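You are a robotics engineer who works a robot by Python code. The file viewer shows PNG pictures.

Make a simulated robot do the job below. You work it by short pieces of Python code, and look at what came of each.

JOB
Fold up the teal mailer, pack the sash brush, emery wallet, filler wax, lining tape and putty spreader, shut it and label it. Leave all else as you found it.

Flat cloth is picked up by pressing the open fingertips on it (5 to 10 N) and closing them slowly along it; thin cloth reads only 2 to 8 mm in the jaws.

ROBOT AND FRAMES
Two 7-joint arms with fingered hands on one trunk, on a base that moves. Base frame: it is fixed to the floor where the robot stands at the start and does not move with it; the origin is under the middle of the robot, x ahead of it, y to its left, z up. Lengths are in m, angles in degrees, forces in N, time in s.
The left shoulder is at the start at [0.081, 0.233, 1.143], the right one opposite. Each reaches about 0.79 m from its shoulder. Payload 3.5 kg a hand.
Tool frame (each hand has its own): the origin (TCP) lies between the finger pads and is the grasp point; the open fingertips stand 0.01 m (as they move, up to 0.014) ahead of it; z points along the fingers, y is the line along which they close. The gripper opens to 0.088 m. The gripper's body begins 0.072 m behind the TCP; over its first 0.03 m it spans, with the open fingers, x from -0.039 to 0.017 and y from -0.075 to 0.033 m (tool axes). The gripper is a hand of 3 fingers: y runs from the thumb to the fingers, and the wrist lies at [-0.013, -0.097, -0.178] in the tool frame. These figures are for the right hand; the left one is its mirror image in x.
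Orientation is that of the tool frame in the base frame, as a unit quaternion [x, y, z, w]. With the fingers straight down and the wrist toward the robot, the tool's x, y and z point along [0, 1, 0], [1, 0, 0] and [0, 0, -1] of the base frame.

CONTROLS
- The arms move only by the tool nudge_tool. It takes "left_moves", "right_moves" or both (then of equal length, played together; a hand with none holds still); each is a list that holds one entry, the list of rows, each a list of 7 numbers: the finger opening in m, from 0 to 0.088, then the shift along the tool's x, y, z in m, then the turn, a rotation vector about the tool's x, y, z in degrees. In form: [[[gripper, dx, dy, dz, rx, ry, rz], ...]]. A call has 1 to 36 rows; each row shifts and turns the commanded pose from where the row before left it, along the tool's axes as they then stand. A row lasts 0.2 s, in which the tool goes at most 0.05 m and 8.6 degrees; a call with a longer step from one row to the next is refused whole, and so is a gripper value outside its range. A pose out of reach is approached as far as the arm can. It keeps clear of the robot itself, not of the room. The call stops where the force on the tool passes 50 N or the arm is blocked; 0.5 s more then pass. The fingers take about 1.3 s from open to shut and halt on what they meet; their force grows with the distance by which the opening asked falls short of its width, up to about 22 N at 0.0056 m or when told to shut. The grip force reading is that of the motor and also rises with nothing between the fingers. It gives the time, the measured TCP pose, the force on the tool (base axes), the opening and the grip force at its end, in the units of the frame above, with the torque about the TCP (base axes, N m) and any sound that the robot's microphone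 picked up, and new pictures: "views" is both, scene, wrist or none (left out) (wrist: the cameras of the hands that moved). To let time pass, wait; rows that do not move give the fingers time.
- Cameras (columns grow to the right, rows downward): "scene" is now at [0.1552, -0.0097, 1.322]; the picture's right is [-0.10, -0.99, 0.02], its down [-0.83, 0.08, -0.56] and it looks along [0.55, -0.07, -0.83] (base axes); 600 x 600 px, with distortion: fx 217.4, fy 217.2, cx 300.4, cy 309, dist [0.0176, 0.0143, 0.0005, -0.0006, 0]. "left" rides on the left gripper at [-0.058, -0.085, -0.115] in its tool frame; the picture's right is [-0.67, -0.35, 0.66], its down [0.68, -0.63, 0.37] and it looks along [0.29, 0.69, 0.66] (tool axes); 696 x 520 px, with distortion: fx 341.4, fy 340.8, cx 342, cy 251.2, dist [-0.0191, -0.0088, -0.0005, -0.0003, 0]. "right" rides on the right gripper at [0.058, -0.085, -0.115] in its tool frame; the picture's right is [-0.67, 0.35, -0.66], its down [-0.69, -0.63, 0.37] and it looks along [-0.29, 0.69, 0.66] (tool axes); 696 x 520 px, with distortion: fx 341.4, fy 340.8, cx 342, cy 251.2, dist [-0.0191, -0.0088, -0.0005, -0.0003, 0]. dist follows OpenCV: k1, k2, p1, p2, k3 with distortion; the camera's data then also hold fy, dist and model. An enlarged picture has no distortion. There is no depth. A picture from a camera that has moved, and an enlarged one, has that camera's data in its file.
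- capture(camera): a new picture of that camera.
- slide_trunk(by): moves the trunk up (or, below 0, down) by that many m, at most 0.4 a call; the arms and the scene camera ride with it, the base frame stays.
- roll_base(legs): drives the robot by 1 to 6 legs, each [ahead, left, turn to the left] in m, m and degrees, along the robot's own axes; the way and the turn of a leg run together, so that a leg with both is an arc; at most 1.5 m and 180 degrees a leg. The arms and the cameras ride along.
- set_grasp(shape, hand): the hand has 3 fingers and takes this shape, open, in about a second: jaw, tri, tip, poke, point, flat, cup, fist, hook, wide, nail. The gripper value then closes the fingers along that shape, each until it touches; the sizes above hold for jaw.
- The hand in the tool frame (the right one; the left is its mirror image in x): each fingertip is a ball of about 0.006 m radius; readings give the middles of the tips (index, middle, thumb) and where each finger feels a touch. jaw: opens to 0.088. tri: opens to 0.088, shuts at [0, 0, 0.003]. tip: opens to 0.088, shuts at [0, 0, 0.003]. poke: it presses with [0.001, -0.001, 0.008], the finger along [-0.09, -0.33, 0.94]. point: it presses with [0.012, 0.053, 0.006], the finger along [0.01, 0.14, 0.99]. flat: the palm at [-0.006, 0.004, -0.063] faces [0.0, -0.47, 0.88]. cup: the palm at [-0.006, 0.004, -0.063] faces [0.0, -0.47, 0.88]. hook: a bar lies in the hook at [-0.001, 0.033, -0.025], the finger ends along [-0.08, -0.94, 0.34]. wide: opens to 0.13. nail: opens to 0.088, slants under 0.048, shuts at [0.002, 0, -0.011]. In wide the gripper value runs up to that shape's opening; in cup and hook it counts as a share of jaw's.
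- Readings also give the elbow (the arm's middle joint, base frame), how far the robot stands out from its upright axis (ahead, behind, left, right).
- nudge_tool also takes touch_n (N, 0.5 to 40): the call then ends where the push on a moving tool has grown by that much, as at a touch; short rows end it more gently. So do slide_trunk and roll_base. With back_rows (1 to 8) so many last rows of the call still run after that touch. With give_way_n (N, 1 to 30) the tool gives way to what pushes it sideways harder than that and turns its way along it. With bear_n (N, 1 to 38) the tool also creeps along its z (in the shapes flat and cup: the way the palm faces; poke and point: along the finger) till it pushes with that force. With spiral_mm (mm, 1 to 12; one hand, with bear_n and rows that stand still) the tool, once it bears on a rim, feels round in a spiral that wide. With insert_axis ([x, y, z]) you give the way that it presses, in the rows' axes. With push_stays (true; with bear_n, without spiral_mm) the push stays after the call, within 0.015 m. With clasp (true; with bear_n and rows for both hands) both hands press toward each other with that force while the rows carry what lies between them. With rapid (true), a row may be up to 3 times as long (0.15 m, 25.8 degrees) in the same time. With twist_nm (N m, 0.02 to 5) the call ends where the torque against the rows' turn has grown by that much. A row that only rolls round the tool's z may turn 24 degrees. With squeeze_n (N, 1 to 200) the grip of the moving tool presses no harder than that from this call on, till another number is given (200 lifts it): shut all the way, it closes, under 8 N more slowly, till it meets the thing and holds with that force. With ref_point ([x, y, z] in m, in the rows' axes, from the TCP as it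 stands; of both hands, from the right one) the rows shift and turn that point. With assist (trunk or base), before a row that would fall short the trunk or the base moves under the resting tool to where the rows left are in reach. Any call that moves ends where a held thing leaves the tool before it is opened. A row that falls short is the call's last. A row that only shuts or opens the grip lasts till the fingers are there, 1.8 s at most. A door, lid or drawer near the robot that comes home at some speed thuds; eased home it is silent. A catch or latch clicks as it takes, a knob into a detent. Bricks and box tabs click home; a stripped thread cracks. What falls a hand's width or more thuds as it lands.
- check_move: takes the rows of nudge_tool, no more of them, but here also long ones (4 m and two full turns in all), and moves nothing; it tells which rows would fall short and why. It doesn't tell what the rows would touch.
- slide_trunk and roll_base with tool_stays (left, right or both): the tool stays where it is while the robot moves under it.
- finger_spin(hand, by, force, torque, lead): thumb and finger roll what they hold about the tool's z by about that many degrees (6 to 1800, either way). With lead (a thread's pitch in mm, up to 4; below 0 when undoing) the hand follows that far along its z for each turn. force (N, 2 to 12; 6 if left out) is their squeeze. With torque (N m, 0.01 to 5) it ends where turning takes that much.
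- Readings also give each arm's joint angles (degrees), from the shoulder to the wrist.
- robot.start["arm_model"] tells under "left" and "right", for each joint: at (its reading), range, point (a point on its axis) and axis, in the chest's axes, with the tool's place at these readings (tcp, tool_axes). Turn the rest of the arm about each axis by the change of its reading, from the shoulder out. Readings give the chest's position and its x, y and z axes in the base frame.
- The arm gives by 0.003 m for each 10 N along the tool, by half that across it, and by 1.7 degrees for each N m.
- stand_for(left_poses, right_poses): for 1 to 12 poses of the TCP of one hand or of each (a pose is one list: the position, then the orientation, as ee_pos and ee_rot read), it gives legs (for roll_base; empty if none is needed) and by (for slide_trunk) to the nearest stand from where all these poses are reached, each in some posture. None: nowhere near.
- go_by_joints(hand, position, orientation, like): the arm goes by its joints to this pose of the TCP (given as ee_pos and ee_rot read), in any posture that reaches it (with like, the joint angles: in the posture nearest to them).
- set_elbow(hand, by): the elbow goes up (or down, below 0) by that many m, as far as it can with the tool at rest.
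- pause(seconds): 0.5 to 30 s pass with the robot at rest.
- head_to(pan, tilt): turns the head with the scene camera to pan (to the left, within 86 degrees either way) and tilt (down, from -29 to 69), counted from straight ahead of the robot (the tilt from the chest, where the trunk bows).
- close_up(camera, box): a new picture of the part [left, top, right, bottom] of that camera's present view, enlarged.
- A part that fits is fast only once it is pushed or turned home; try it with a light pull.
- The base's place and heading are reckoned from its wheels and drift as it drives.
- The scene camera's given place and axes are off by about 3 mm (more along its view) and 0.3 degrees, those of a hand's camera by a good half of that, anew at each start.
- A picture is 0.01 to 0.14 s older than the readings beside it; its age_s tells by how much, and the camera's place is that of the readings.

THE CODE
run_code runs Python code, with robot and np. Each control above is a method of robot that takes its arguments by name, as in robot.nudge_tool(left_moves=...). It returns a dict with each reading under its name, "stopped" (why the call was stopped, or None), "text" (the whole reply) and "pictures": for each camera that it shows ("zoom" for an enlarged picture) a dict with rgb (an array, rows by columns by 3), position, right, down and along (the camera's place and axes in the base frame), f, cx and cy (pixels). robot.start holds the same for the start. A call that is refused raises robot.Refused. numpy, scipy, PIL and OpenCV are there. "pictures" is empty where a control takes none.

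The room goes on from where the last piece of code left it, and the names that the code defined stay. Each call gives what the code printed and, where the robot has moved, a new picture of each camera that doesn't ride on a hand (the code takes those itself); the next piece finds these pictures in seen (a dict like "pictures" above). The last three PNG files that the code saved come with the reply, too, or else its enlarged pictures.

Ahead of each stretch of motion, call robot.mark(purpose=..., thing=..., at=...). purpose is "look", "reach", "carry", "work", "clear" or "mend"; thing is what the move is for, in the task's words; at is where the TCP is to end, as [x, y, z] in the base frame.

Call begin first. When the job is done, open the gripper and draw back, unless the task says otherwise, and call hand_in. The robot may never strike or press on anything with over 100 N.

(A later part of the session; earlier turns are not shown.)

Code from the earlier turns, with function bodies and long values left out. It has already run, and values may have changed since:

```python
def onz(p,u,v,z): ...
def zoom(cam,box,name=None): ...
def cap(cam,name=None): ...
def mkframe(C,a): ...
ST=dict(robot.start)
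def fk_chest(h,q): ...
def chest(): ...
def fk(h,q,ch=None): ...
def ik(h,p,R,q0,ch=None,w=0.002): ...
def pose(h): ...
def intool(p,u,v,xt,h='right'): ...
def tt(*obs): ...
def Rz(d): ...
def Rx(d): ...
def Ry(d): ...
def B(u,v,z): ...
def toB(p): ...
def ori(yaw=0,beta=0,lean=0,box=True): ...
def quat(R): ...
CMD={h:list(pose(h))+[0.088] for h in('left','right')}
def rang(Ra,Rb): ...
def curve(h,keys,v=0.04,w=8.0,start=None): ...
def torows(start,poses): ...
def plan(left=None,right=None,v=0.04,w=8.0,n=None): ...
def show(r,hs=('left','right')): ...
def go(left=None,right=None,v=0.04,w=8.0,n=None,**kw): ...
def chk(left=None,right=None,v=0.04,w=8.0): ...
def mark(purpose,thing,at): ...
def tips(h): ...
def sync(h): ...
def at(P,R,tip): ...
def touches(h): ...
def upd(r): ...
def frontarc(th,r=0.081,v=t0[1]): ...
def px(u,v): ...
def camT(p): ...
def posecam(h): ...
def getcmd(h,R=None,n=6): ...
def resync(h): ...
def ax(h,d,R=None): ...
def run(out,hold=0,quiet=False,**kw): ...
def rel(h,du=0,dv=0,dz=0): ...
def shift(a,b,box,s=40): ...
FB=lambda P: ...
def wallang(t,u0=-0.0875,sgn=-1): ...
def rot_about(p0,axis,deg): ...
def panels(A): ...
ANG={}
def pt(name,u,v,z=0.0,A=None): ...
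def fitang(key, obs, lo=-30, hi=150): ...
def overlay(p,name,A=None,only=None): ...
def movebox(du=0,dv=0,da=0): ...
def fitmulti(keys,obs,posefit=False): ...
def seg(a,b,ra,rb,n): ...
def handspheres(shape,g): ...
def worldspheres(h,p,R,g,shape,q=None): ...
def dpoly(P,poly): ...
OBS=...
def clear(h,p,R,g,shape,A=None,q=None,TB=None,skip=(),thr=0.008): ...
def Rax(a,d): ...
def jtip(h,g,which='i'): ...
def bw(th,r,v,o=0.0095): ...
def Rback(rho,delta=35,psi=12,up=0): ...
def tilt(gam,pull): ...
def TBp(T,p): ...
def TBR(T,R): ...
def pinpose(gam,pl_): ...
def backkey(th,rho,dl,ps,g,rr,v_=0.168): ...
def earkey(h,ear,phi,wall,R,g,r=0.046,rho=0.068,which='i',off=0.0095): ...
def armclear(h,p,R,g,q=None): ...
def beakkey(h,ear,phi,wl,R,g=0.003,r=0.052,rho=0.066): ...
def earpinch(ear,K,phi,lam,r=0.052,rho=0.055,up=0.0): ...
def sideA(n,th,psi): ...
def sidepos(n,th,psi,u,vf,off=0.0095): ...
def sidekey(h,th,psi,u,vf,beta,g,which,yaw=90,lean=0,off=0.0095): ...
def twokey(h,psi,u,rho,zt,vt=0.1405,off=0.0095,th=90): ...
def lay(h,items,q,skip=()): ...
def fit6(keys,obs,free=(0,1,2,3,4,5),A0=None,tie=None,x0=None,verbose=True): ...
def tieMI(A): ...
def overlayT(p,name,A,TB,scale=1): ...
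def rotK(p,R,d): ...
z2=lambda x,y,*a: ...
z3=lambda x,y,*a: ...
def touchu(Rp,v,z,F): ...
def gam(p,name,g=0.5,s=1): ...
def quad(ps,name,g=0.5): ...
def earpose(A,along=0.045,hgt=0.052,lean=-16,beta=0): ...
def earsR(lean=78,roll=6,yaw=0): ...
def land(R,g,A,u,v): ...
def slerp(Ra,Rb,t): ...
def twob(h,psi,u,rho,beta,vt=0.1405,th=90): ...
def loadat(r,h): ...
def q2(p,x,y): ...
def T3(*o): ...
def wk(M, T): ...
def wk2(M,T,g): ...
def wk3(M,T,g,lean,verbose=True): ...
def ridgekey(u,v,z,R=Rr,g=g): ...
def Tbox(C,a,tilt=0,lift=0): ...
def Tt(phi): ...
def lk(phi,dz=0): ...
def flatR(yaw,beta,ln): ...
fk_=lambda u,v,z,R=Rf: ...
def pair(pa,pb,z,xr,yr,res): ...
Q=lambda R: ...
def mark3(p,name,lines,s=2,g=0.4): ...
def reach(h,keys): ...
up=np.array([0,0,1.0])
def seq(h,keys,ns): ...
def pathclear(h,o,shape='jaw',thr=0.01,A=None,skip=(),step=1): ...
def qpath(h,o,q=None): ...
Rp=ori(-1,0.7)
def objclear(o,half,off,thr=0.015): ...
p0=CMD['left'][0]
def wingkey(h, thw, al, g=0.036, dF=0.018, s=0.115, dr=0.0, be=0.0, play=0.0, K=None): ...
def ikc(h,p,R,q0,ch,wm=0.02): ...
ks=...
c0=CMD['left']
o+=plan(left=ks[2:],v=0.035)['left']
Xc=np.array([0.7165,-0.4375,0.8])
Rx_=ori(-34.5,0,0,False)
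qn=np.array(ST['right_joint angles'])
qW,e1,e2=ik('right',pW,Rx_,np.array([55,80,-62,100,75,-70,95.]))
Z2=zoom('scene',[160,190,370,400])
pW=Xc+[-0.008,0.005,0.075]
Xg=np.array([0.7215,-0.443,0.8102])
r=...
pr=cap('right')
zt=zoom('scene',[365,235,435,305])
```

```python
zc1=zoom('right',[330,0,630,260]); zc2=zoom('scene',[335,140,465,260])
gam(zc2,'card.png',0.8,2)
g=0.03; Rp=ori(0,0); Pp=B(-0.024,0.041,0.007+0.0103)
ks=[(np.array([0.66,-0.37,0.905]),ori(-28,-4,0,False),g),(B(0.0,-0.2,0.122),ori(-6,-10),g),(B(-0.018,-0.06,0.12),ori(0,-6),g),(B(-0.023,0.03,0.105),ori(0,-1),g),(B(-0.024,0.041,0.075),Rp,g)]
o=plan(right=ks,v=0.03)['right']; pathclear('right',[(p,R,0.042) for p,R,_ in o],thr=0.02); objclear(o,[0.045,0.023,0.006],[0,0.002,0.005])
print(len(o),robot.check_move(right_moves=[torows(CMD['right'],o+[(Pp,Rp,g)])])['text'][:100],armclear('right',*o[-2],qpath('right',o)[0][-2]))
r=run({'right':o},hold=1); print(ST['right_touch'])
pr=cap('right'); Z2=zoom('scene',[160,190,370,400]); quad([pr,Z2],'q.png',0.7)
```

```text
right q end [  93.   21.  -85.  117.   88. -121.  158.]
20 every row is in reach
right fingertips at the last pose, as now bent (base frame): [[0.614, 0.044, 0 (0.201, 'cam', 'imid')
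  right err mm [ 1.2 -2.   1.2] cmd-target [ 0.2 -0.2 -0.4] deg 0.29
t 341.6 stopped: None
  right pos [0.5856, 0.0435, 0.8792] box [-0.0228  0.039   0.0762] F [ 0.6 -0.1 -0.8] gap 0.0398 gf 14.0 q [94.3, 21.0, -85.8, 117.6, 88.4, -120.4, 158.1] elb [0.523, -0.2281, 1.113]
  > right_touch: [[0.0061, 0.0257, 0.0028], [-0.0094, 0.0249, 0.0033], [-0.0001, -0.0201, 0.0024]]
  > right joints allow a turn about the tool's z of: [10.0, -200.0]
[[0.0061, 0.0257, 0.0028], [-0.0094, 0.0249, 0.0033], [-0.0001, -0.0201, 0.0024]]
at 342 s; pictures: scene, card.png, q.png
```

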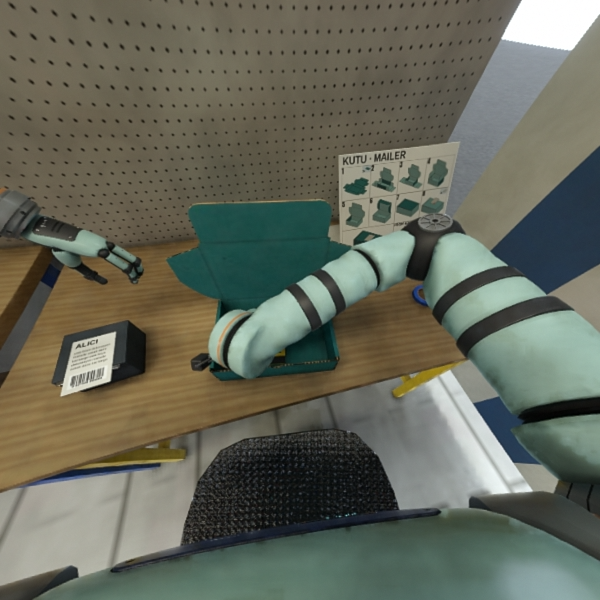

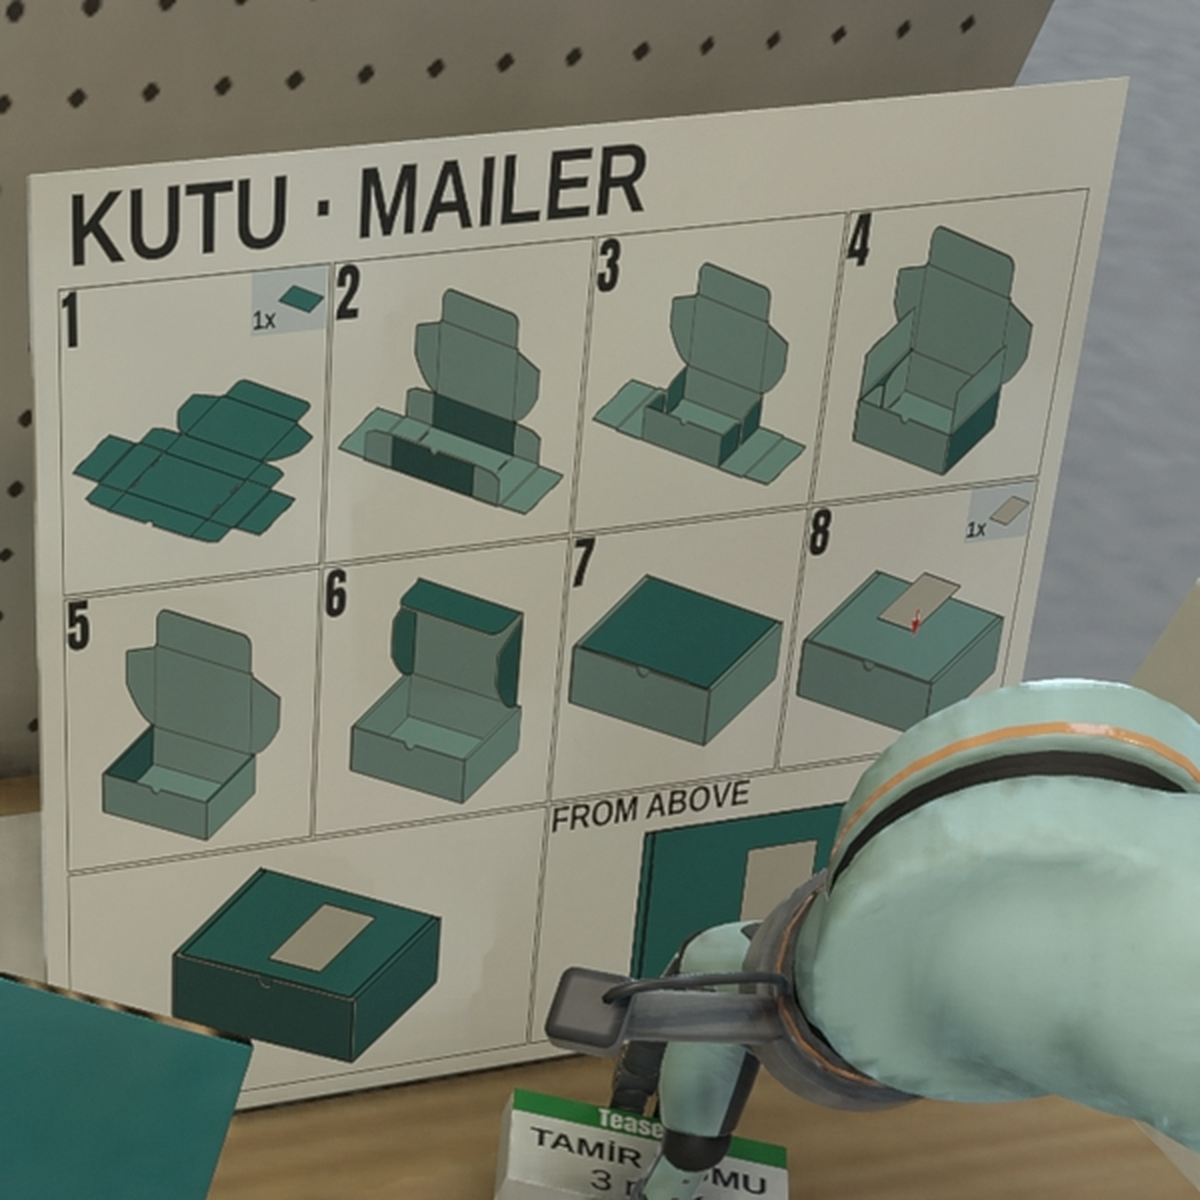

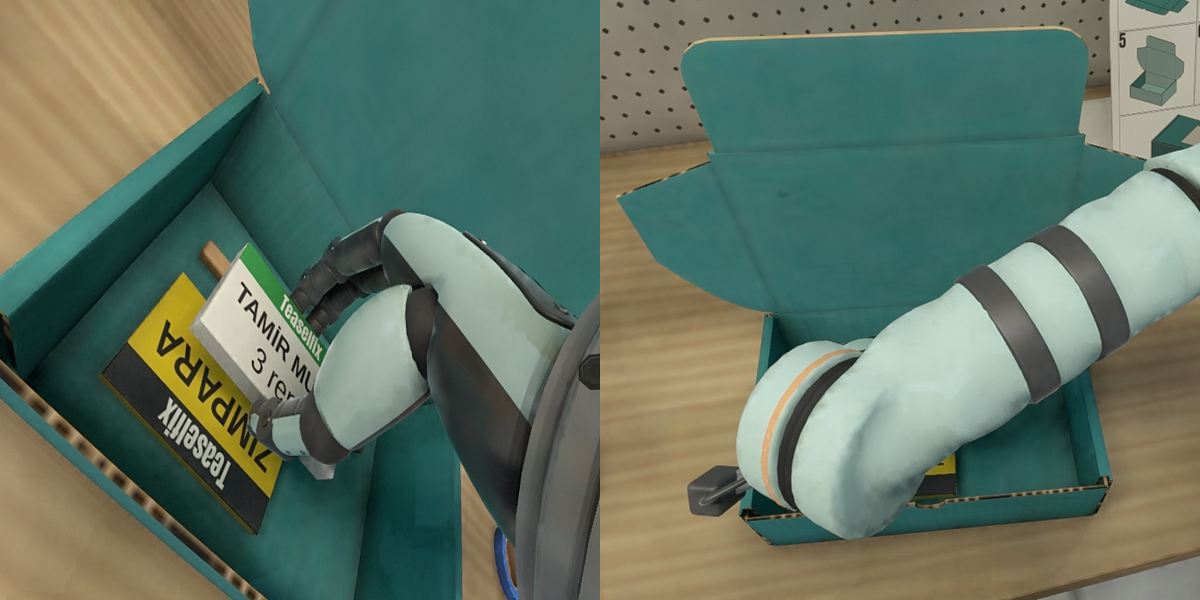

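```python
o=plan(right=[(Pp+up*0.009,Rp,g)],n=4)['right']+[(Pp+up*0.003,Rp,g),(Pp,Rp,g)]
r=run({'right':o},hold=1)
if abs(r['right_wrist_force'][2])<8 and np.linalg.norm(pose('right')[0]-Pp)<0.004:
    Tg=np.array([0.609,-0.464,0.8098]); Rt=ori(-8,0.7,0,False); p0=CMD['right'][0]
    o=[(p0,Rp,0.056)]*2+[(p0+up*0.004,Rp,0.056)]; c0=CMD['right']; CMD['right']=list(o[-1])
    o+=plan(right=[(B(-0.023,0.04,0.06),Rp,0.056),(B(-0.02,0.02,0.11),ori(0,-2),0.056)],n=4)['right']; CMD['right']=list(o[-1])
    o+=plan(right=[(B(-0.012,-0.07,0.122),ori(0,-7),0.064),(B(0.03,-0.24,0.115),ori(2,-8),0.08),(Tg+[-0.002,0.025,0.065],Rt,0.088),(Tg+up*0.035,Rt,0.088)],v=0.035)['right']; CMD['right']=c0
    pathclear('right',o[4:],thr=0.015); t=robot.check_move(right_moves=[torows(CMD['right'],o+[(Tg,Rt,0.088)])])['text'][:100]; print(len(o),t)
    if t.startswith('every'):
        mark('reach','lining tape',Tg)
        r=run({'right':o},hold=1,squeeze_n=200)
        pr=cap('right'); zt=zoom('scene',[395,262,460,327]); Z2=zoom('scene',[160,190,370,400]); quad([pr,Z2],'q.png',0.7)
        pair([zt],[pr],0.81,(0.55,0.67),(-0.53,-0.40),0.00025).save('1b.png'); quad([pr,Z2],'q.png',0.7); print(tips('right').round(4))
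```

```text
right err mm [ 1.  -0.8 -0.7] cmd-target [ 0.2 -0.2 -0.5] deg 0.33
t 343.2 stopped: None
  right pos [0.5857, 0.0447, 0.8196] box [-0.023   0.0402  0.0166] F [ 0.6 -0.4  1.6] gap 0.0398 gf 14.1 q [86.6, 18.4, -90.0, 113.2, 77.5, -117.4, 155.6] elb [0.5169, -0.2264, 1.0651]
  > right_touch: [[0.0062, 0.0251, 0.0031], [-0.0093, 0.0257, 0.0043], [0.0009, -0.0206, 0.0015]]
  > right joints allow a turn about the tool's z of: [10.0, -80.0]
right q end [ 52.  92. -65. 100.  78. -34.  42.]
22 every row is in reach
right fingertips at the last pose, as now bent (base frame): [[0.638, -0.462, 
  right err mm [-0.4 -2.7 -2.2] cmd-target [ 0.1 -0.1 -0. ] deg 0.28
t 349.7 stopped: None
  right pos [0.608, -0.4665, 0.8426] box [ 0.1115 -0.4535  0.0396] F [-0.2 -0.1 -0.3] gap 0.0803 gf 0.0 q [47.6, 91.6, -59.4, 101.1, 78.4, -36.7, 41.7] elb [0.2448, -0.4802, 1.1366]
  > right joints allow a turn about the tool's z of: [90.0, 0.0]
[[ 0.6536 -0.4679  0.8402]
 [ 0.6552 -0.4833  0.84  ]
 [ 0.5587 -0.4595  0.8408]]
at 350 s; pictures: scene, b_.png, 1b.png, q.png
```

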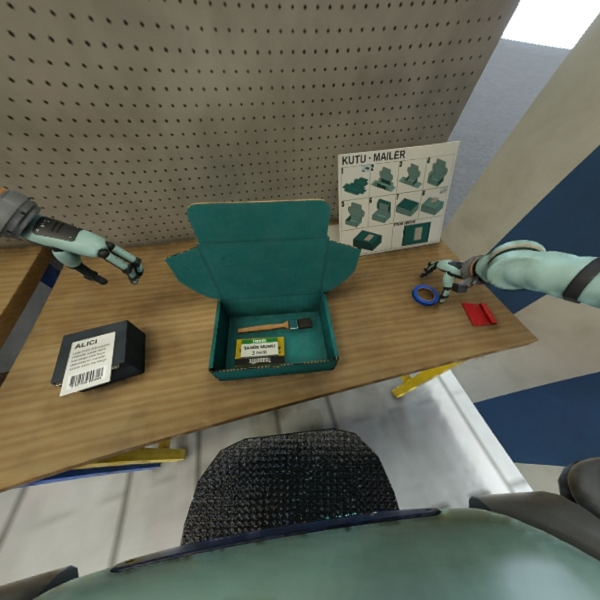

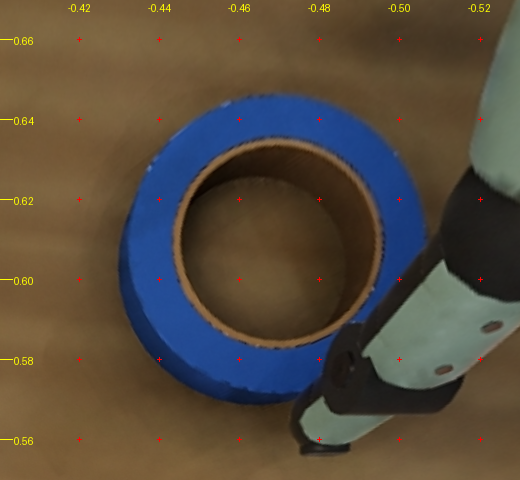

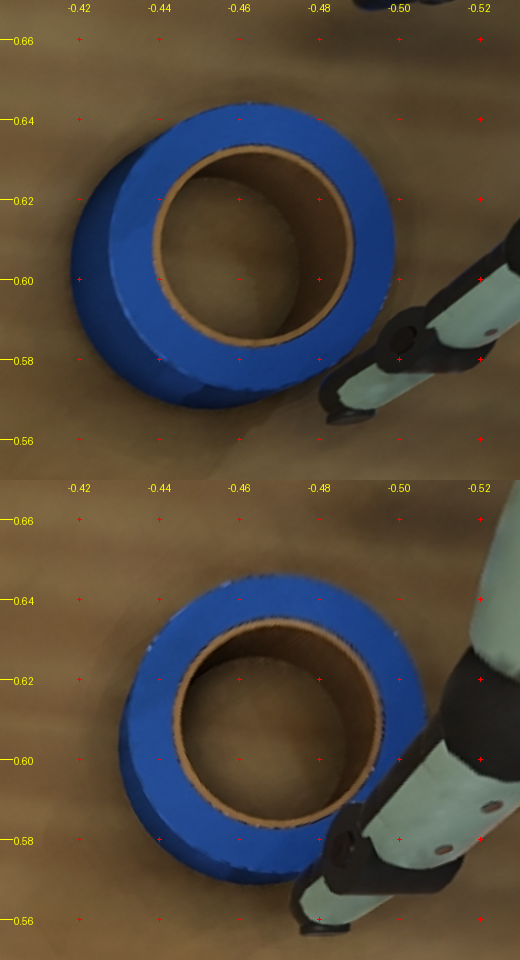

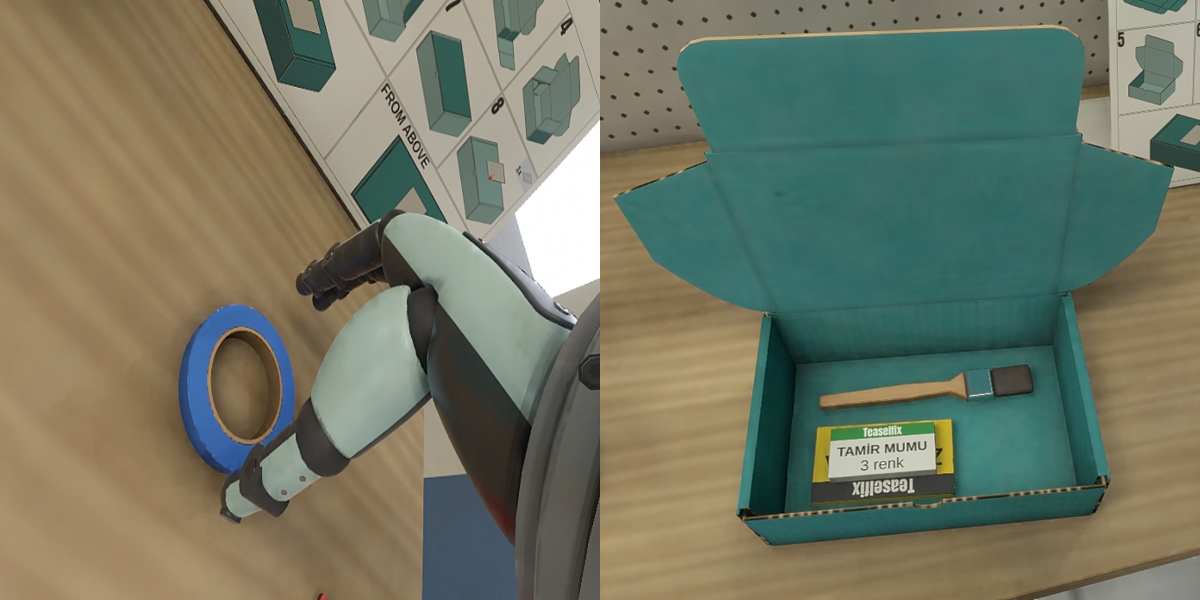

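```python
import inspect
a=cap('scene','s.png'); b=cap('right','r.png')
```

```text
at 352 s; pictures: s.png, r.png
```

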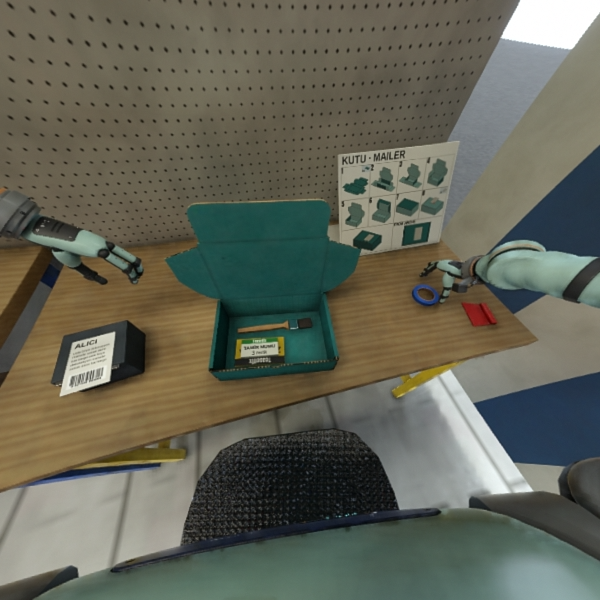

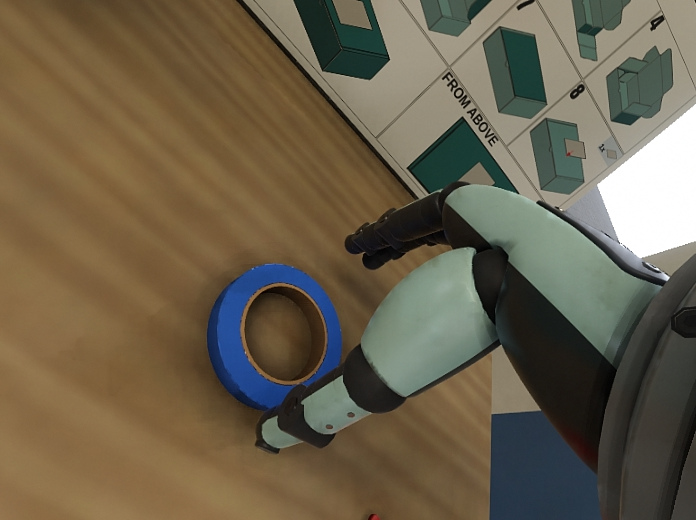

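```python
Pt=np.array([0.6085,-0.4655,0.8105])
mark('reach','lining tape',Pt)
r=go(right=[(Pt,Rt,0.088)],v=0.006,touch_n=4)
print(tips('right'), touches('right'))
b=cap('right','r.png')
```

```text
right err mm [ 1.3 -1.  -1.1] cmd-target [-0.2 -0.4  0.2] deg 0.28
t 354.4 stopped: None
  right pos [0.6095, -0.4668, 0.8094] box [ 0.113  -0.4535  0.0064] F [0.5 0.  0.6] gap 0.0803 gf 0.1 q [44.9, 87.8, -59.9, 98.1, 73.1, -33.9, 42.7] elb [0.2502, -0.4803, 1.1179]
  > right joints allow a turn about the tool's z of: [90.0, 0.0]
[[ 0.6583 -0.4684  0.8066]
 [ 0.6567 -0.4836  0.8068]
 [ 0.5602 -0.4598  0.8076]] []
at 355 s; pictures: scene, r.png
```

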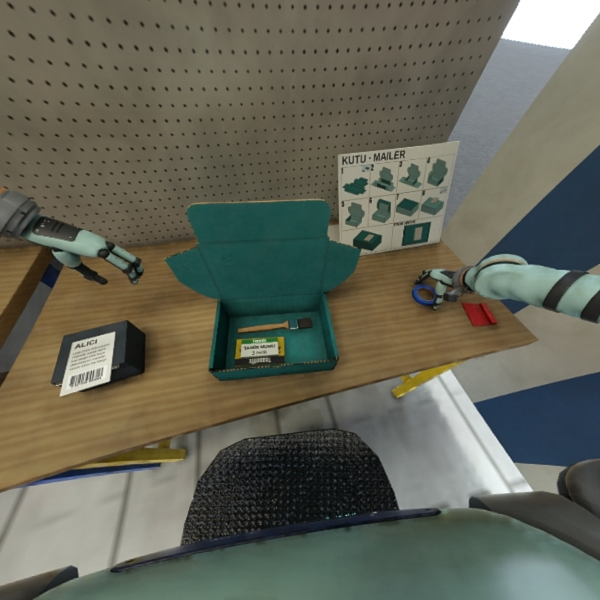

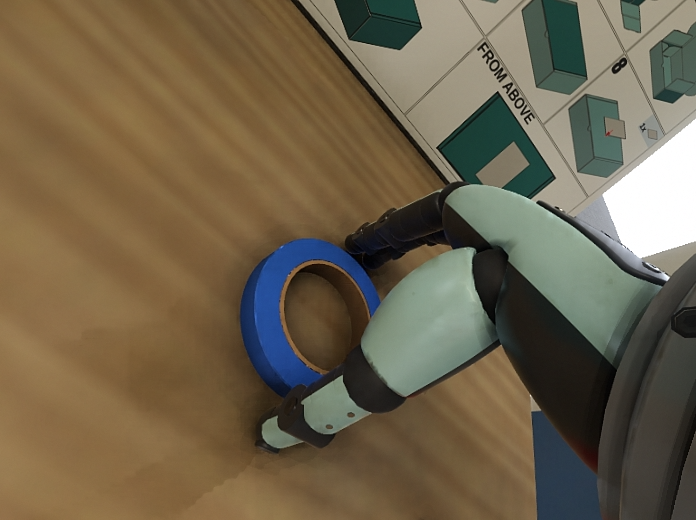

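```python
p=CMD['right'][0]+np.array([0,0,0.002])
r=run({'right':[(p,Rt,0.074),(p,Rt,0.055)]},hold=3,squeeze_n=14)
print(tips('right'), touches('right'))
b=cap('right','r.png')
```

```text
right err mm [ 1.4 -1.2  0.5] cmd-target [-0.1 -0.7 -0.3] deg 0.28
t 358.2 stopped: None
  right pos [0.6096, -0.467, 0.813] box [ 0.1132 -0.4536  0.01  ] F [0.2 0.3 0.5] gap 0.0644 gf 14.1 q [45.1, 88.0, -59.8, 98.4, 73.4, -34.2, 42.7] elb [0.2505, -0.4796, 1.1184]
  > left_mean force: [-0.02, 0.16, -0.14]
  > right_mean force: [0.03, -0.04, -0.25]
  > right_touch: [[0.0051, 0.0358, 0.0024], [-0.0085, 0.0352, 0.003], [-0.0001, -0.0328, 0.0029]]
  > right joints allow a turn about the tool's z of: [90.0, 0.0]
[[ 0.6501 -0.4669  0.8091]
 [ 0.6462 -0.4819  0.81  ]
 [ 0.5731 -0.4625  0.811 ]] [array([ 0.1484, -0.4455,  0.0079]), array([ 0.149 , -0.4591,  0.0073]), array([ 0.0805, -0.4565,  0.0068])]
at 358 s; pictures: scene, r.png
```

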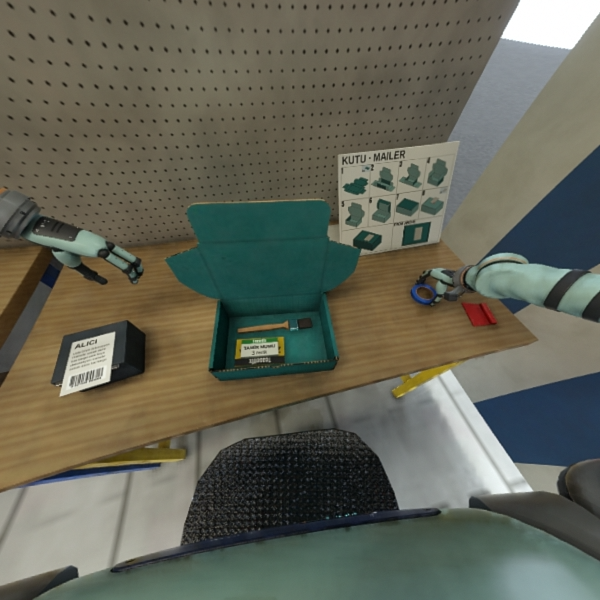

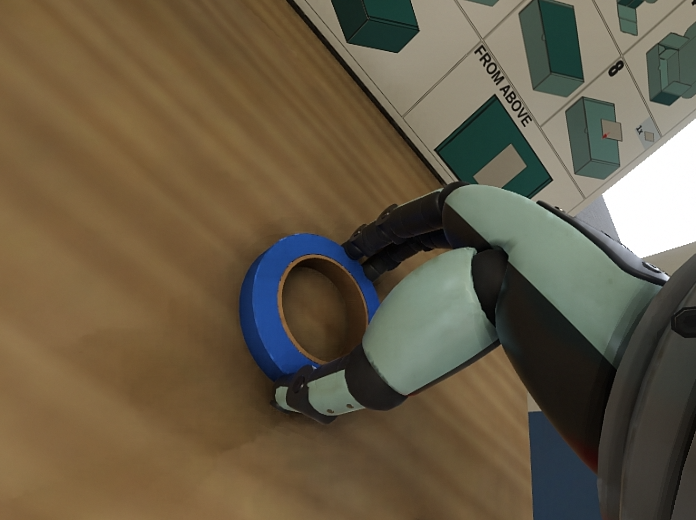

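```python
print(ANG, OBS.keys())
Pp=B(-0.026,-0.068,0.0145)
p0=CMD['right'][0]
keys=[(p0+[0,0,0.05],Rt,0.055),(B(0.06,-0.36,0.125),ori(2,-4),0.055),(B(-0.015,-0.2,0.135),ori(0,-8),0.055),(B(-0.026,-0.078,0.122),ori(0,-4),0.055),(B(-0.026,-0.068,0.06),ori(0,0),0.055),(B(-0.026,-0.068,0.03),ori(0,0),0.055)]
o=plan(right=keys,v=0.035)['right']; print(len(o))
pathclear('right',[(p,R,0.068) for p,R,g in o]+[(Pp,ori(0),0.08)],thr=0.012)
objclear(o,np.array([0.036,0.036,0.009]),np.array([0,0.001,0.004]))
print(reach('right',keys))
```

```text
{'F': 86.66714825165491, 'FL': 90.0, 'FR': 90, 'K': 88.41314637173454, 'lid': 1.270398571872189, 'WL': 1.2805533842382777, 'WR': 2.4508956183325505, 'KL': 90.0, 'KR': 90, 'tuck': 2.6, 'OL': 90, 'ML': 90, 'IL': 90, 'MR': 90, 'OR': 90, 'IR': 90} dict_keys(['disp', 'peg', 'table', 'label', 'card0', 'cardb0', 'card1', 'cardb1', 'card2', 'cardb2', 'card3', 'cardb3', 'card4', 'cardb4', 'card5', 'cardb5', 'card6', 'cardb6'])
17
right 17 [ 0.559 -0.06   0.818] [(4.9, 'mtip', 'base'), (5.9, 'itip', 'base'), (6.7, 'ttip', 'base'), (7.9, 'mtip', 'table')] 0.0
right q end [  76.   38.  -89.  130.   68. -117.  150.]
every row is in reach
at 358 s; pictures: scene
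```

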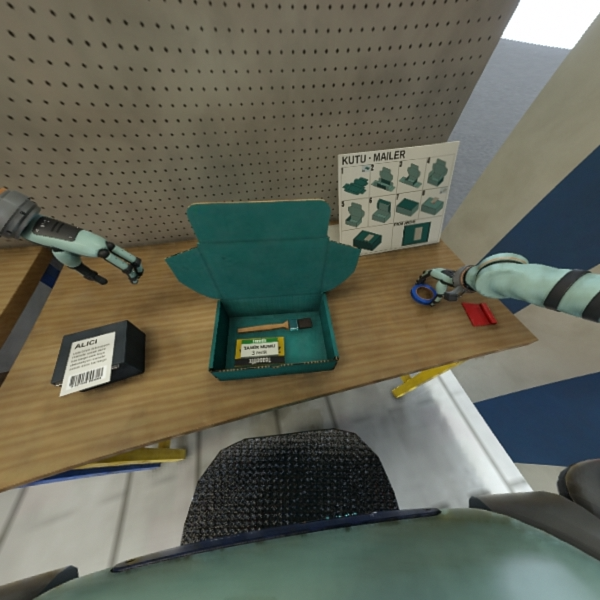

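```python
pathclear('right',[(p,R,0.068) for p,R,g in o]+[(Pp,ori(0),0.08)],thr=0.02,skip=('base','table'))
print([(j['range']) for j in robot.start['arm_model']['right']['joints']] if 'joints' in robot.start['arm_model']['right'] else robot.start['arm_model']['right'].keys())
print(qpath('right',o) if 'qpath' in globals() else '')
```

```text
right 15 [ 0.559 -0.06   0.867] [(17.0, 'ttip', 'F'), (17.4, 'tmid', 'F')] 0.0
right 16 [ 0.559 -0.06   0.833] [(15.0, 'ttip', 'F'), (15.4, 'tmid', 'F')] 0.0
right 17 [ 0.559 -0.06   0.818] [(8.1, 'ttip', 'F'), (10.5, 'tmid', 'F'), (19.5, 'tprox', 'F')] 0.0
right q end [  76.   38.  -89.  130.   68. -117.  150.]
dict_keys(['at', 'range', 'point', 'axis', 'slides', 'tcp', 'tool_axes'])
(array([[  47.3389,   91.4281,  -58.9275,  100.7758,   78.8955,  -36.81  ,   41.276 ],
       [  49.6145,   93.9037,  -58.0756,  102.9768,   83.3074,  -40.6304,   41.5184],
       [  51.8781,   96.2525,  -57.1125,  108.7587,   83.971 ,  -46.5088,   48.3532],
       [  54.2301,   97.7729,  -56.0676,  116.2386,   83.4928,  -53.4846,   58.0654],
       [  56.6784,   97.5232,  -55.3877,  122.8284,   83.4361,  -60.8907,   67.7059],
       [  58.6409,   96.0039,  -55.2597,  127.8882,   83.2153,  -67.1912,   75.9734],
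       [  60.9881,   93.6061,  -55.5271,  132.8381,   83.5912,  -74.1224,   84.6555],
       [  64.1023,   89.9107,  -56.5059,  137.2579,   84.9123,  -81.9957,   93.9621],
       [  68.1321,   84.7695,  -58.5174,  140.6664,   87.1809,  -90.4204,  103.8703],
       [  72.9494,   78.37  ,  -61.614 ,  142.5795,   90.1618,  -98.5075,  114.0182],
       [  77.9198,   70.9238,  -65.441 ,  143.1405,   92.3882, -105.5698,  124.2246],
       [  83.2826,   61.5413,  -70.2039,  142.0869,   93.776 , -112.139 ,  135.2007],
       [  87.5833,   52.6479,  -74.2526,  139.3807,   94.7005, -116.5393,  143.7574],
       [  89.5368,   46.8222,  -76.7654,  137.0038,   94.3006, -118.8538,  148.5813],
       [  87.545 ,   43.6086,  -79.7658,  136.1425,   89.1973, -120.4942,  151.4273],
       [  82.3089,   40.4175,  -84.4097,  134.1689,   79.183 , -121.0312,  152.7024],
       [  78.0941,   38.9338,  -87.5076,  131.3993,   71.4001, -118.5443,  150.9875]]), np.float64(9.241614527461364e-08))
at 358 s; pictures: none, as the robot has not moved
```

```python
print(robot.start['arm_model']['right']['range'])
mark('carry','lining tape',Pp)
r=run({'right':o[:15]})
print(touches('right'))
b=cap('right','r.png')
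```

```text
[[-66.0, 170.0], [-23.0, 147.0], [-147.0, 147.0], [2.0, 144.0], [-164.0, 164.0], [-164.0, 164.0], [-172.0, 172.0]]
  right err mm [-1.2 -0.6  0.5] cmd-target [ 0.2  0.1 -0.2] deg 0.37
t 362.4 stopped: None
  right pos [0.5567, -0.0644, 0.9069] box [-0.0272 -0.0726  0.1039] F [ 0.3  0.9 -0.2] gap 0.064 gf 14.1 q [87.9, 43.8, -79.3, 137.0, 90.3, -121.7, 152.7] elb [0.4814, -0.3428, 1.1188]
  > right_touch: [[0.0047, 0.036, 0.0031], [-0.0082, 0.0343, 0.0031], [0.0002, -0.0333, 0.0028]]
  > right joints allow a turn about the tool's z of: [10.0, -180.0]
[array([ 0.0087, -0.0681,  0.0994]), array([ 0.0069, -0.081 ,  0.0995]), array([-0.0606, -0.0722,  0.1024])]
at 362 s; pictures: scene, r.png
```

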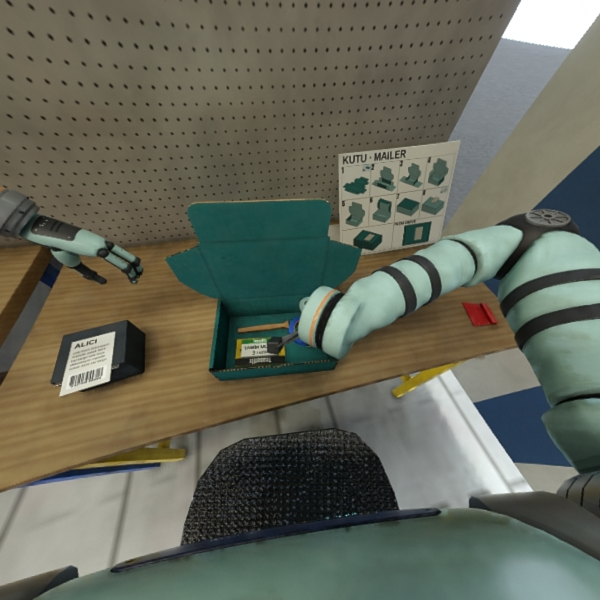

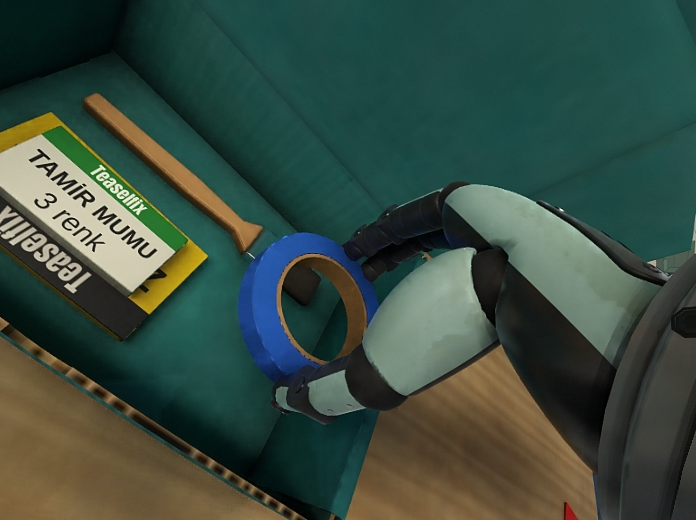

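```python
for nm,(x,y,z) in dict(wal_r_back=(208,255,0.811),wal_r_front=(123,340,0.811),brush_front=(306,305,0.815),floor_corner=(248,482,0.803),ferr=(243,252,0.815)).items():
    print(nm,toB(onz(b,x,y,z)))
```

```text
wal_r_back [ 0.0119 -0.0212  0.008 ]
wal_r_front [-0.0591 -0.0199  0.008 ]
brush_front [ 0.0319 -0.0989  0.012 ]
floor_corner [-0.081  -0.1295  0.    ]
ferr [ 0.0294 -0.0369  0.012 ]
at 362 s; pictures: none, as the robot has not moved
```

```python
r=go(right=[(B(-0.026,-0.069,0.06),ori(0),0.055),(B(-0.026,-0.069,0.022),ori(0),0.055)],v=0.022)
r=go(right=[(B(-0.026,-0.069,0.011),ori(0),0.055)],v=0.004,touch_n=3)
print(touches('right'))
b=cap('right','r.png')
```

```text
right err mm [ 0.3 -0.9 -1.5] cmd-target [ 0.4  0.  -0.2] deg 0.5
t 363.7 stopped: None
  right pos [0.5588, -0.0621, 0.8235] box [-0.0257 -0.0699  0.0205] F [-0.5  0.4 -0.2] gap 0.064 gf 13.7 q [76.7, 38.9, -87.6, 131.6, 70.7, -119.6, 151.3] elb [0.4709, -0.3366, 1.0464]
  > right_touch: [[0.0047, 0.0363, 0.0035], [-0.0072, 0.0344, 0.0028], [-0.0001, -0.0333, 0.0034]]
  > right joints allow a turn about the tool's z of: [10.0, -80.0]
  right err mm [ 0.5 -1.2  1.9] cmd-target [0.4 0.1 2.2] deg 0.4
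t 365.1 stopped: stopped in row 3 (right hand): the force on the tool changed by as much as was asked; the commanded pose now lies on the row's line, as far along as the tool got
  right pos [0.5589, -0.0624, 0.8159] box [-0.0255 -0.0702  0.0129] F [ 1.  -0.1 -0.3] gap 0.064 gf 14.1 q [75.7, 38.6, -88.1, 130.5, 68.7, -118.7, 150.4] elb [0.4673, -0.3354, 1.0434]
  > right_touch: [[0.0056, 0.0355, 0.0017], [-0.0081, 0.0335, 0.0026], [0.0009, -0.0323, 0.0036]]
  > right joints allow a turn about the tool's z of: [10.0, -80.0]
  > stopped in row 3 (right hand): the force on the tool changed by as much as was asked; the commanded pose now lies on the row's line, as far along as the tool got
[array([ 0.01  , -0.0647,  0.0111]), array([ 0.008 , -0.0784,  0.0103]), array([-0.0578, -0.0692,  0.0094])]
at 365 s; pictures: scene, r.png
```

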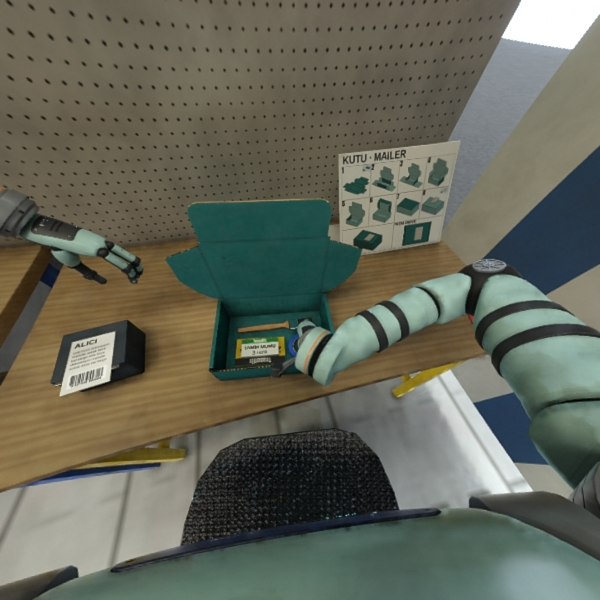

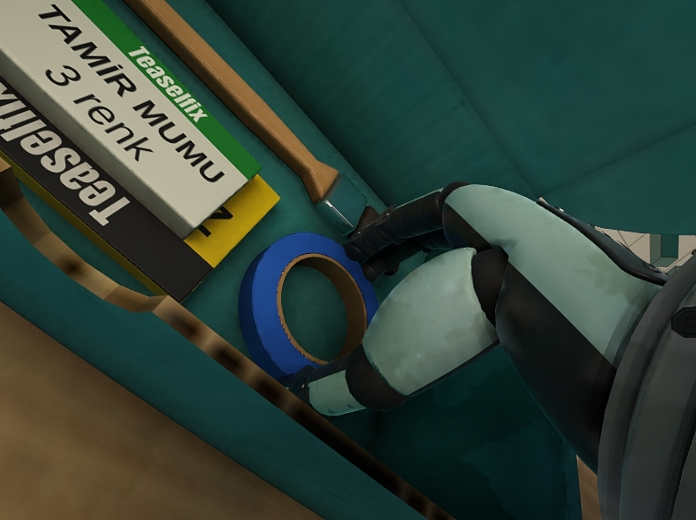

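```python
Ps=np.array([0.499,-0.586,0.808]); Rs=ori(72.5,0,0,False)
pc=CMD['right'][0].copy(); Rc=CMD['right'][1]
for be in (0,10,20):
    Rs=ori(72.5,be,0,False)
    keys=[(pc+[0,0,0.05],ori(0),0.078),(B(-0.026,-0.08,0.115),ori(3,-4),0.07),(B(-0.015,-0.2,0.13),ori(25,-4),0.06),(B(0.01,-0.42,0.11),ori(60,be/2),0.045),(Ps+[0,0,0.05],Rs,0.035)]
    o=plan(right=keys,v=0.04)['right']; print(len(o))
    pathclear('right',o+[(Ps,Rs,0.035)],thr=0.012,skip=('base','table'))
    print(reach('right',keys+[(Ps,Rs,0.035)]))
```

```text
16
right q end [  51.   68.  -44.   23.  160. -120.  -84.]
every row is in reach
16
right 15 [ 0.499 -0.586  0.858] [] 0.0056
right 16 [ 0.499 -0.586  0.808] [] 0.0112
right q end [  53.   64.  -37.   11.  164. -132.  -83.]
right hand would fall short: row 18, 19 (row 18: the arm is stretched; short by 0.019 m and 3.0 degrees; the last pose is in reach with the trunk moved by -0.05 m; with assist the robot looks for a place from which the rows are in reach)
16
right 11 [ 0.514 -0.435  0.909] [] 0.0144
right 12 [ 0.51  -0.473  0.899] [] 0.0282
right 13 [ 0.506 -0.511  0.887] [] 0.0429
right 14 [ 0.503 -0.549  0.873] [] 0.0579
right 15 [ 0.499 -0.586  0.858] [] 0.0184
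right 16 [ 0.499 -0.586  0.808] [] 0.0245
right q end [  49.   63.  -20.   11.  163. -140.  -77.]
right hand would fall short: row 17, 18, 19 (row 17: joint 5 at its end (1 is at the shoulder); short by 0.016 m and 3.0 degrees; the last pose is in reach with the trunk moved by -0.1 m; with assist the robot looks for a place from which the rows are in reach
at 365 s; pictures: scene
```

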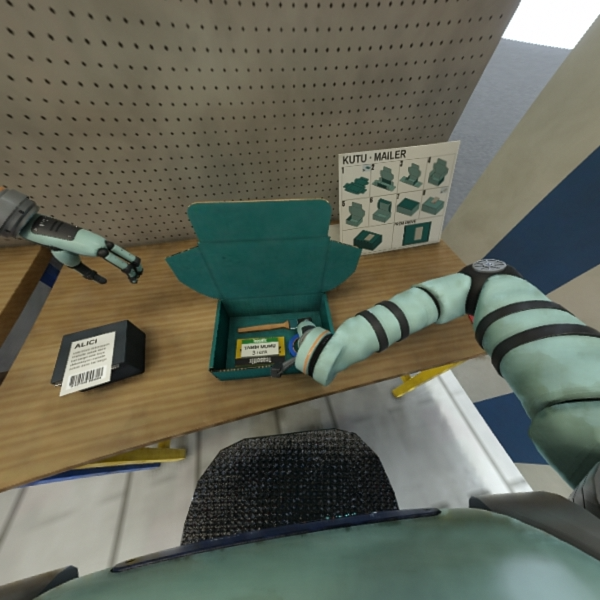

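```python
mark('clear','lining tape',B(-0.026,-0.08,0.115))
o=[(pc,Rc,0.07),(pc,Rc,0.079),(pc,Rc,0.079)]
c0=CMD['right']; CMD['right']=list(o[-1])
o+=plan(right=[(pc+[0,0,0.05],ori(0),0.079),(B(-0.026,-0.08,0.115),ori(0,-4),0.07)],v=0.028)['right']; CMD['right']=c0
r=run({'right':o},squeeze_n=200)
zs=zoom('scene',[440,275,520,355],'zs.png')
b=cap('right','r.png')
```

```text
right err mm [ 0.3 -0.1  1. ] cmd-target [-0.3 -0.3  0.4] deg 0.37
t 367.6 stopped: None
  right pos [0.5565, -0.072, 0.919] box [-0.0257 -0.0801  0.116 ] F [-0.5 -0.1 -0.4] gap 0.0706 gf 0.0 q [88.8, 46.6, -77.2, 137.7, 92.9, -119.4, 149.4] elb [0.4742, -0.3523, 1.1312]
  > right joints allow a turn about the tool's z of: [20.0, -170.0]
at 368 s; pictures: scene, zs.png, r.png
```

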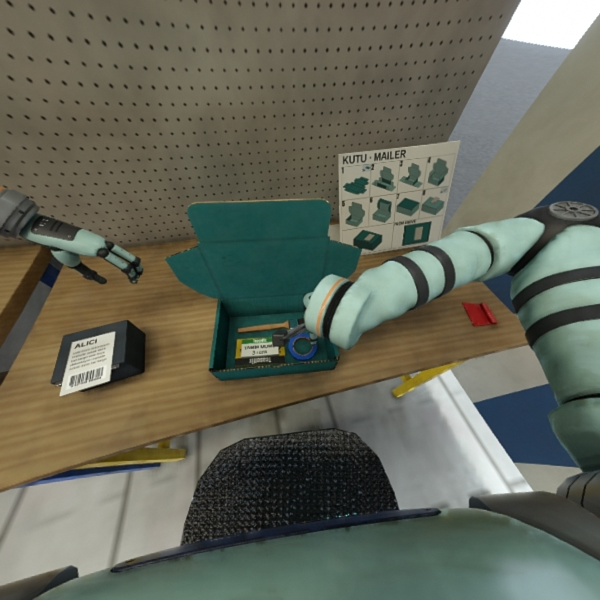

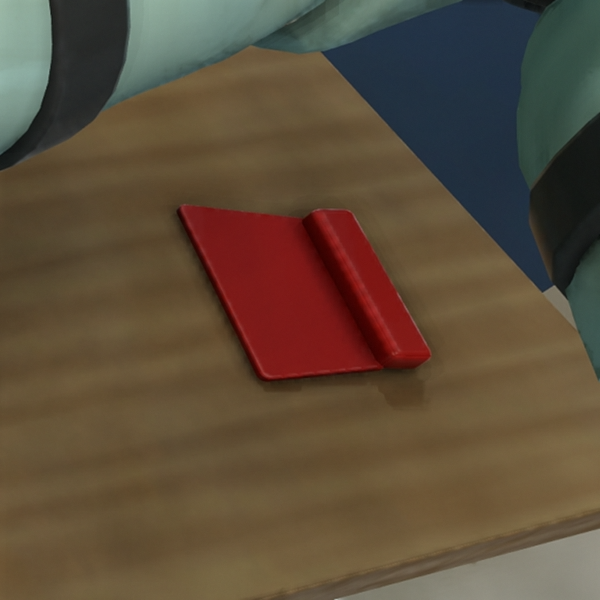

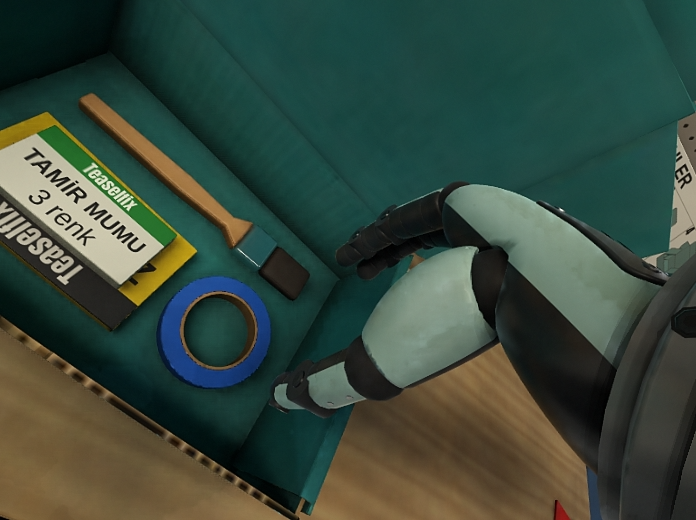

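```python
for nm,(x,y,z) in dict(blade_far=(179,207,0.802),blade_near=(262,380,0.801),ridge_near_bl=(388,368,0.800),ridge_near_br=(420,366,0.800),ridge_far_bl=(303,219,0.803)).items():
    print(nm,onz(zs,x,y,z))
for z in(0.808,0.810,0.812,0.814):
    print(z,[onz(zs,x,y,z).round(4)[:2] for x,y in((313,210),(352,211),(400,354),(431,352))])
# tape in box
import cv2
for z in (0.815,0.82,0.825):
    P=[toB(onz(b,x,y,z)) for x,y in((161,332),(271,330),(215,277),(215,382))]; print(z,np.mean(P,0),np.linalg.norm(P[0]-P[1]),np.linalg.norm(P[2]-P[3]))
```

```text
blade_far [ 0.5524 -0.5501  0.802 ]
blade_near [ 0.4793 -0.5251  0.801 ]
ridge_near_bl [ 0.469  -0.5751  0.8   ]
ridge_near_br [ 0.466  -0.5873  0.8   ]
ridge_far_bl [ 0.5323 -0.5918  0.803 ]
0.808 [array([ 0.5327, -0.5928]), array([ 0.5276, -0.6072]), array([ 0.4706, -0.5747]), array([ 0.4677, -0.5864])]
0.81 [array([ 0.532 , -0.5904]), array([ 0.527 , -0.6047]), array([ 0.4701, -0.5723]), array([ 0.4672, -0.584 ])]
0.812 [array([ 0.5313, -0.588 ]), array([ 0.5263, -0.6022]), array([ 0.4696, -0.57  ]), array([ 0.4667, -0.5816])]
0.814 [array([ 0.5306, -0.5855]), array([ 0.5256, -0.5997]), array([ 0.4691, -0.5676]), array([ 0.4663, -0.5792])]
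0.815 [-0.0223 -0.0665  0.012 ] 0.07305276424721223 0.06824942268258109
0.82 [-0.024  -0.0655  0.017 ] 0.07143512110621994 0.06673814228659826
0.825 [-0.0258 -0.0646  0.022 ] 0.06981747796522765 0.06522686189061554
at 368 s; pictures: none, as the robot has not moved
```

```python
Rs=ori(-17.7,0,0,False); Ps=np.array([0.4995,-0.590,0.8095])+0.001*Rs[:,0]
keys=[(B(-0.02,-0.2,0.13),ori(0,-6),0.075),(B(0.0,-0.42,0.105),ori(-3,-3),0.082),(Ps+[0,0.025,0.055],Rs,0.085),(Ps+[0,0,0.032],Rs,0.085)]
o=plan(right=keys,v=0.04)['right']; print(len(o))
pathclear('right',o+[(Ps,Rs,0.085)],thr=0.012,skip=('base','table'))
t=reach('right',keys+[(Ps,Rs,0.085)]); print(t)
if t.startswith('every'):
    mark('reach','putty spreader',Ps)
    r=run({'right':o},hold=1)
    b=cap('right','r.png')
```

```text
14
right q end [ 15.  35.  41.  88.  71. -98.   4.]
every row is in reach
  right err mm [ 3.1  0.2 -3.2] cmd-target [ 1.5 -0.  -2.3] deg 0.48
t 372.0 stopped: None
  right pos [0.5029, -0.5895, 0.8383] box [ 0.0361 -0.5966  0.0353] F [ 0.5  0.  -0.2] gap 0.0845 gf 0.0 q [20.3, 33.2, 46.7, 91.4, 72.1, -109.7, 7.3] elb [0.2493, -0.3695, 0.8894]
  > right joints allow a turn about the tool's z of: [170.0, -90.0]
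at 372 s; pictures: scene, r.png
```

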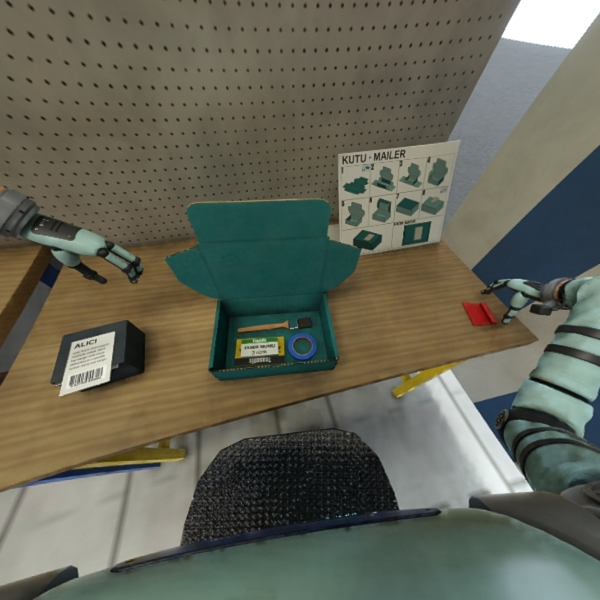

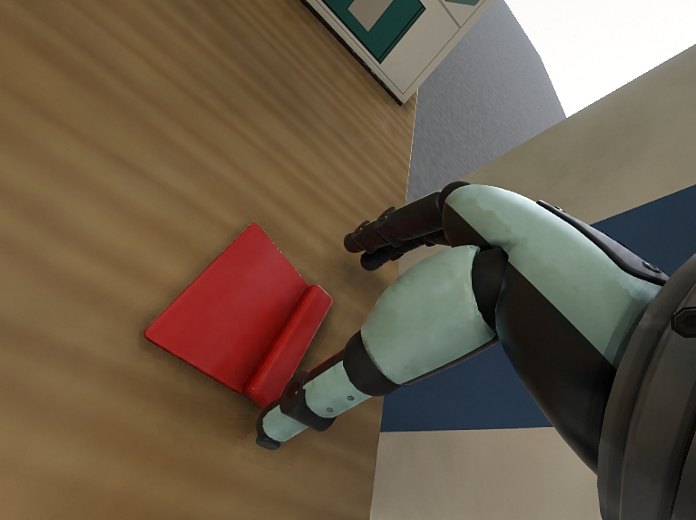

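```python
zr=zoom('right',[130,200,400,460],'zr.png')
print(tips('right'))
```

```text
[[ 0.55   -0.5991  0.8353]
 [ 0.5465 -0.6118  0.8343]
 [ 0.4557 -0.5746  0.8364]]
at 372 s; pictures: zr.png
```

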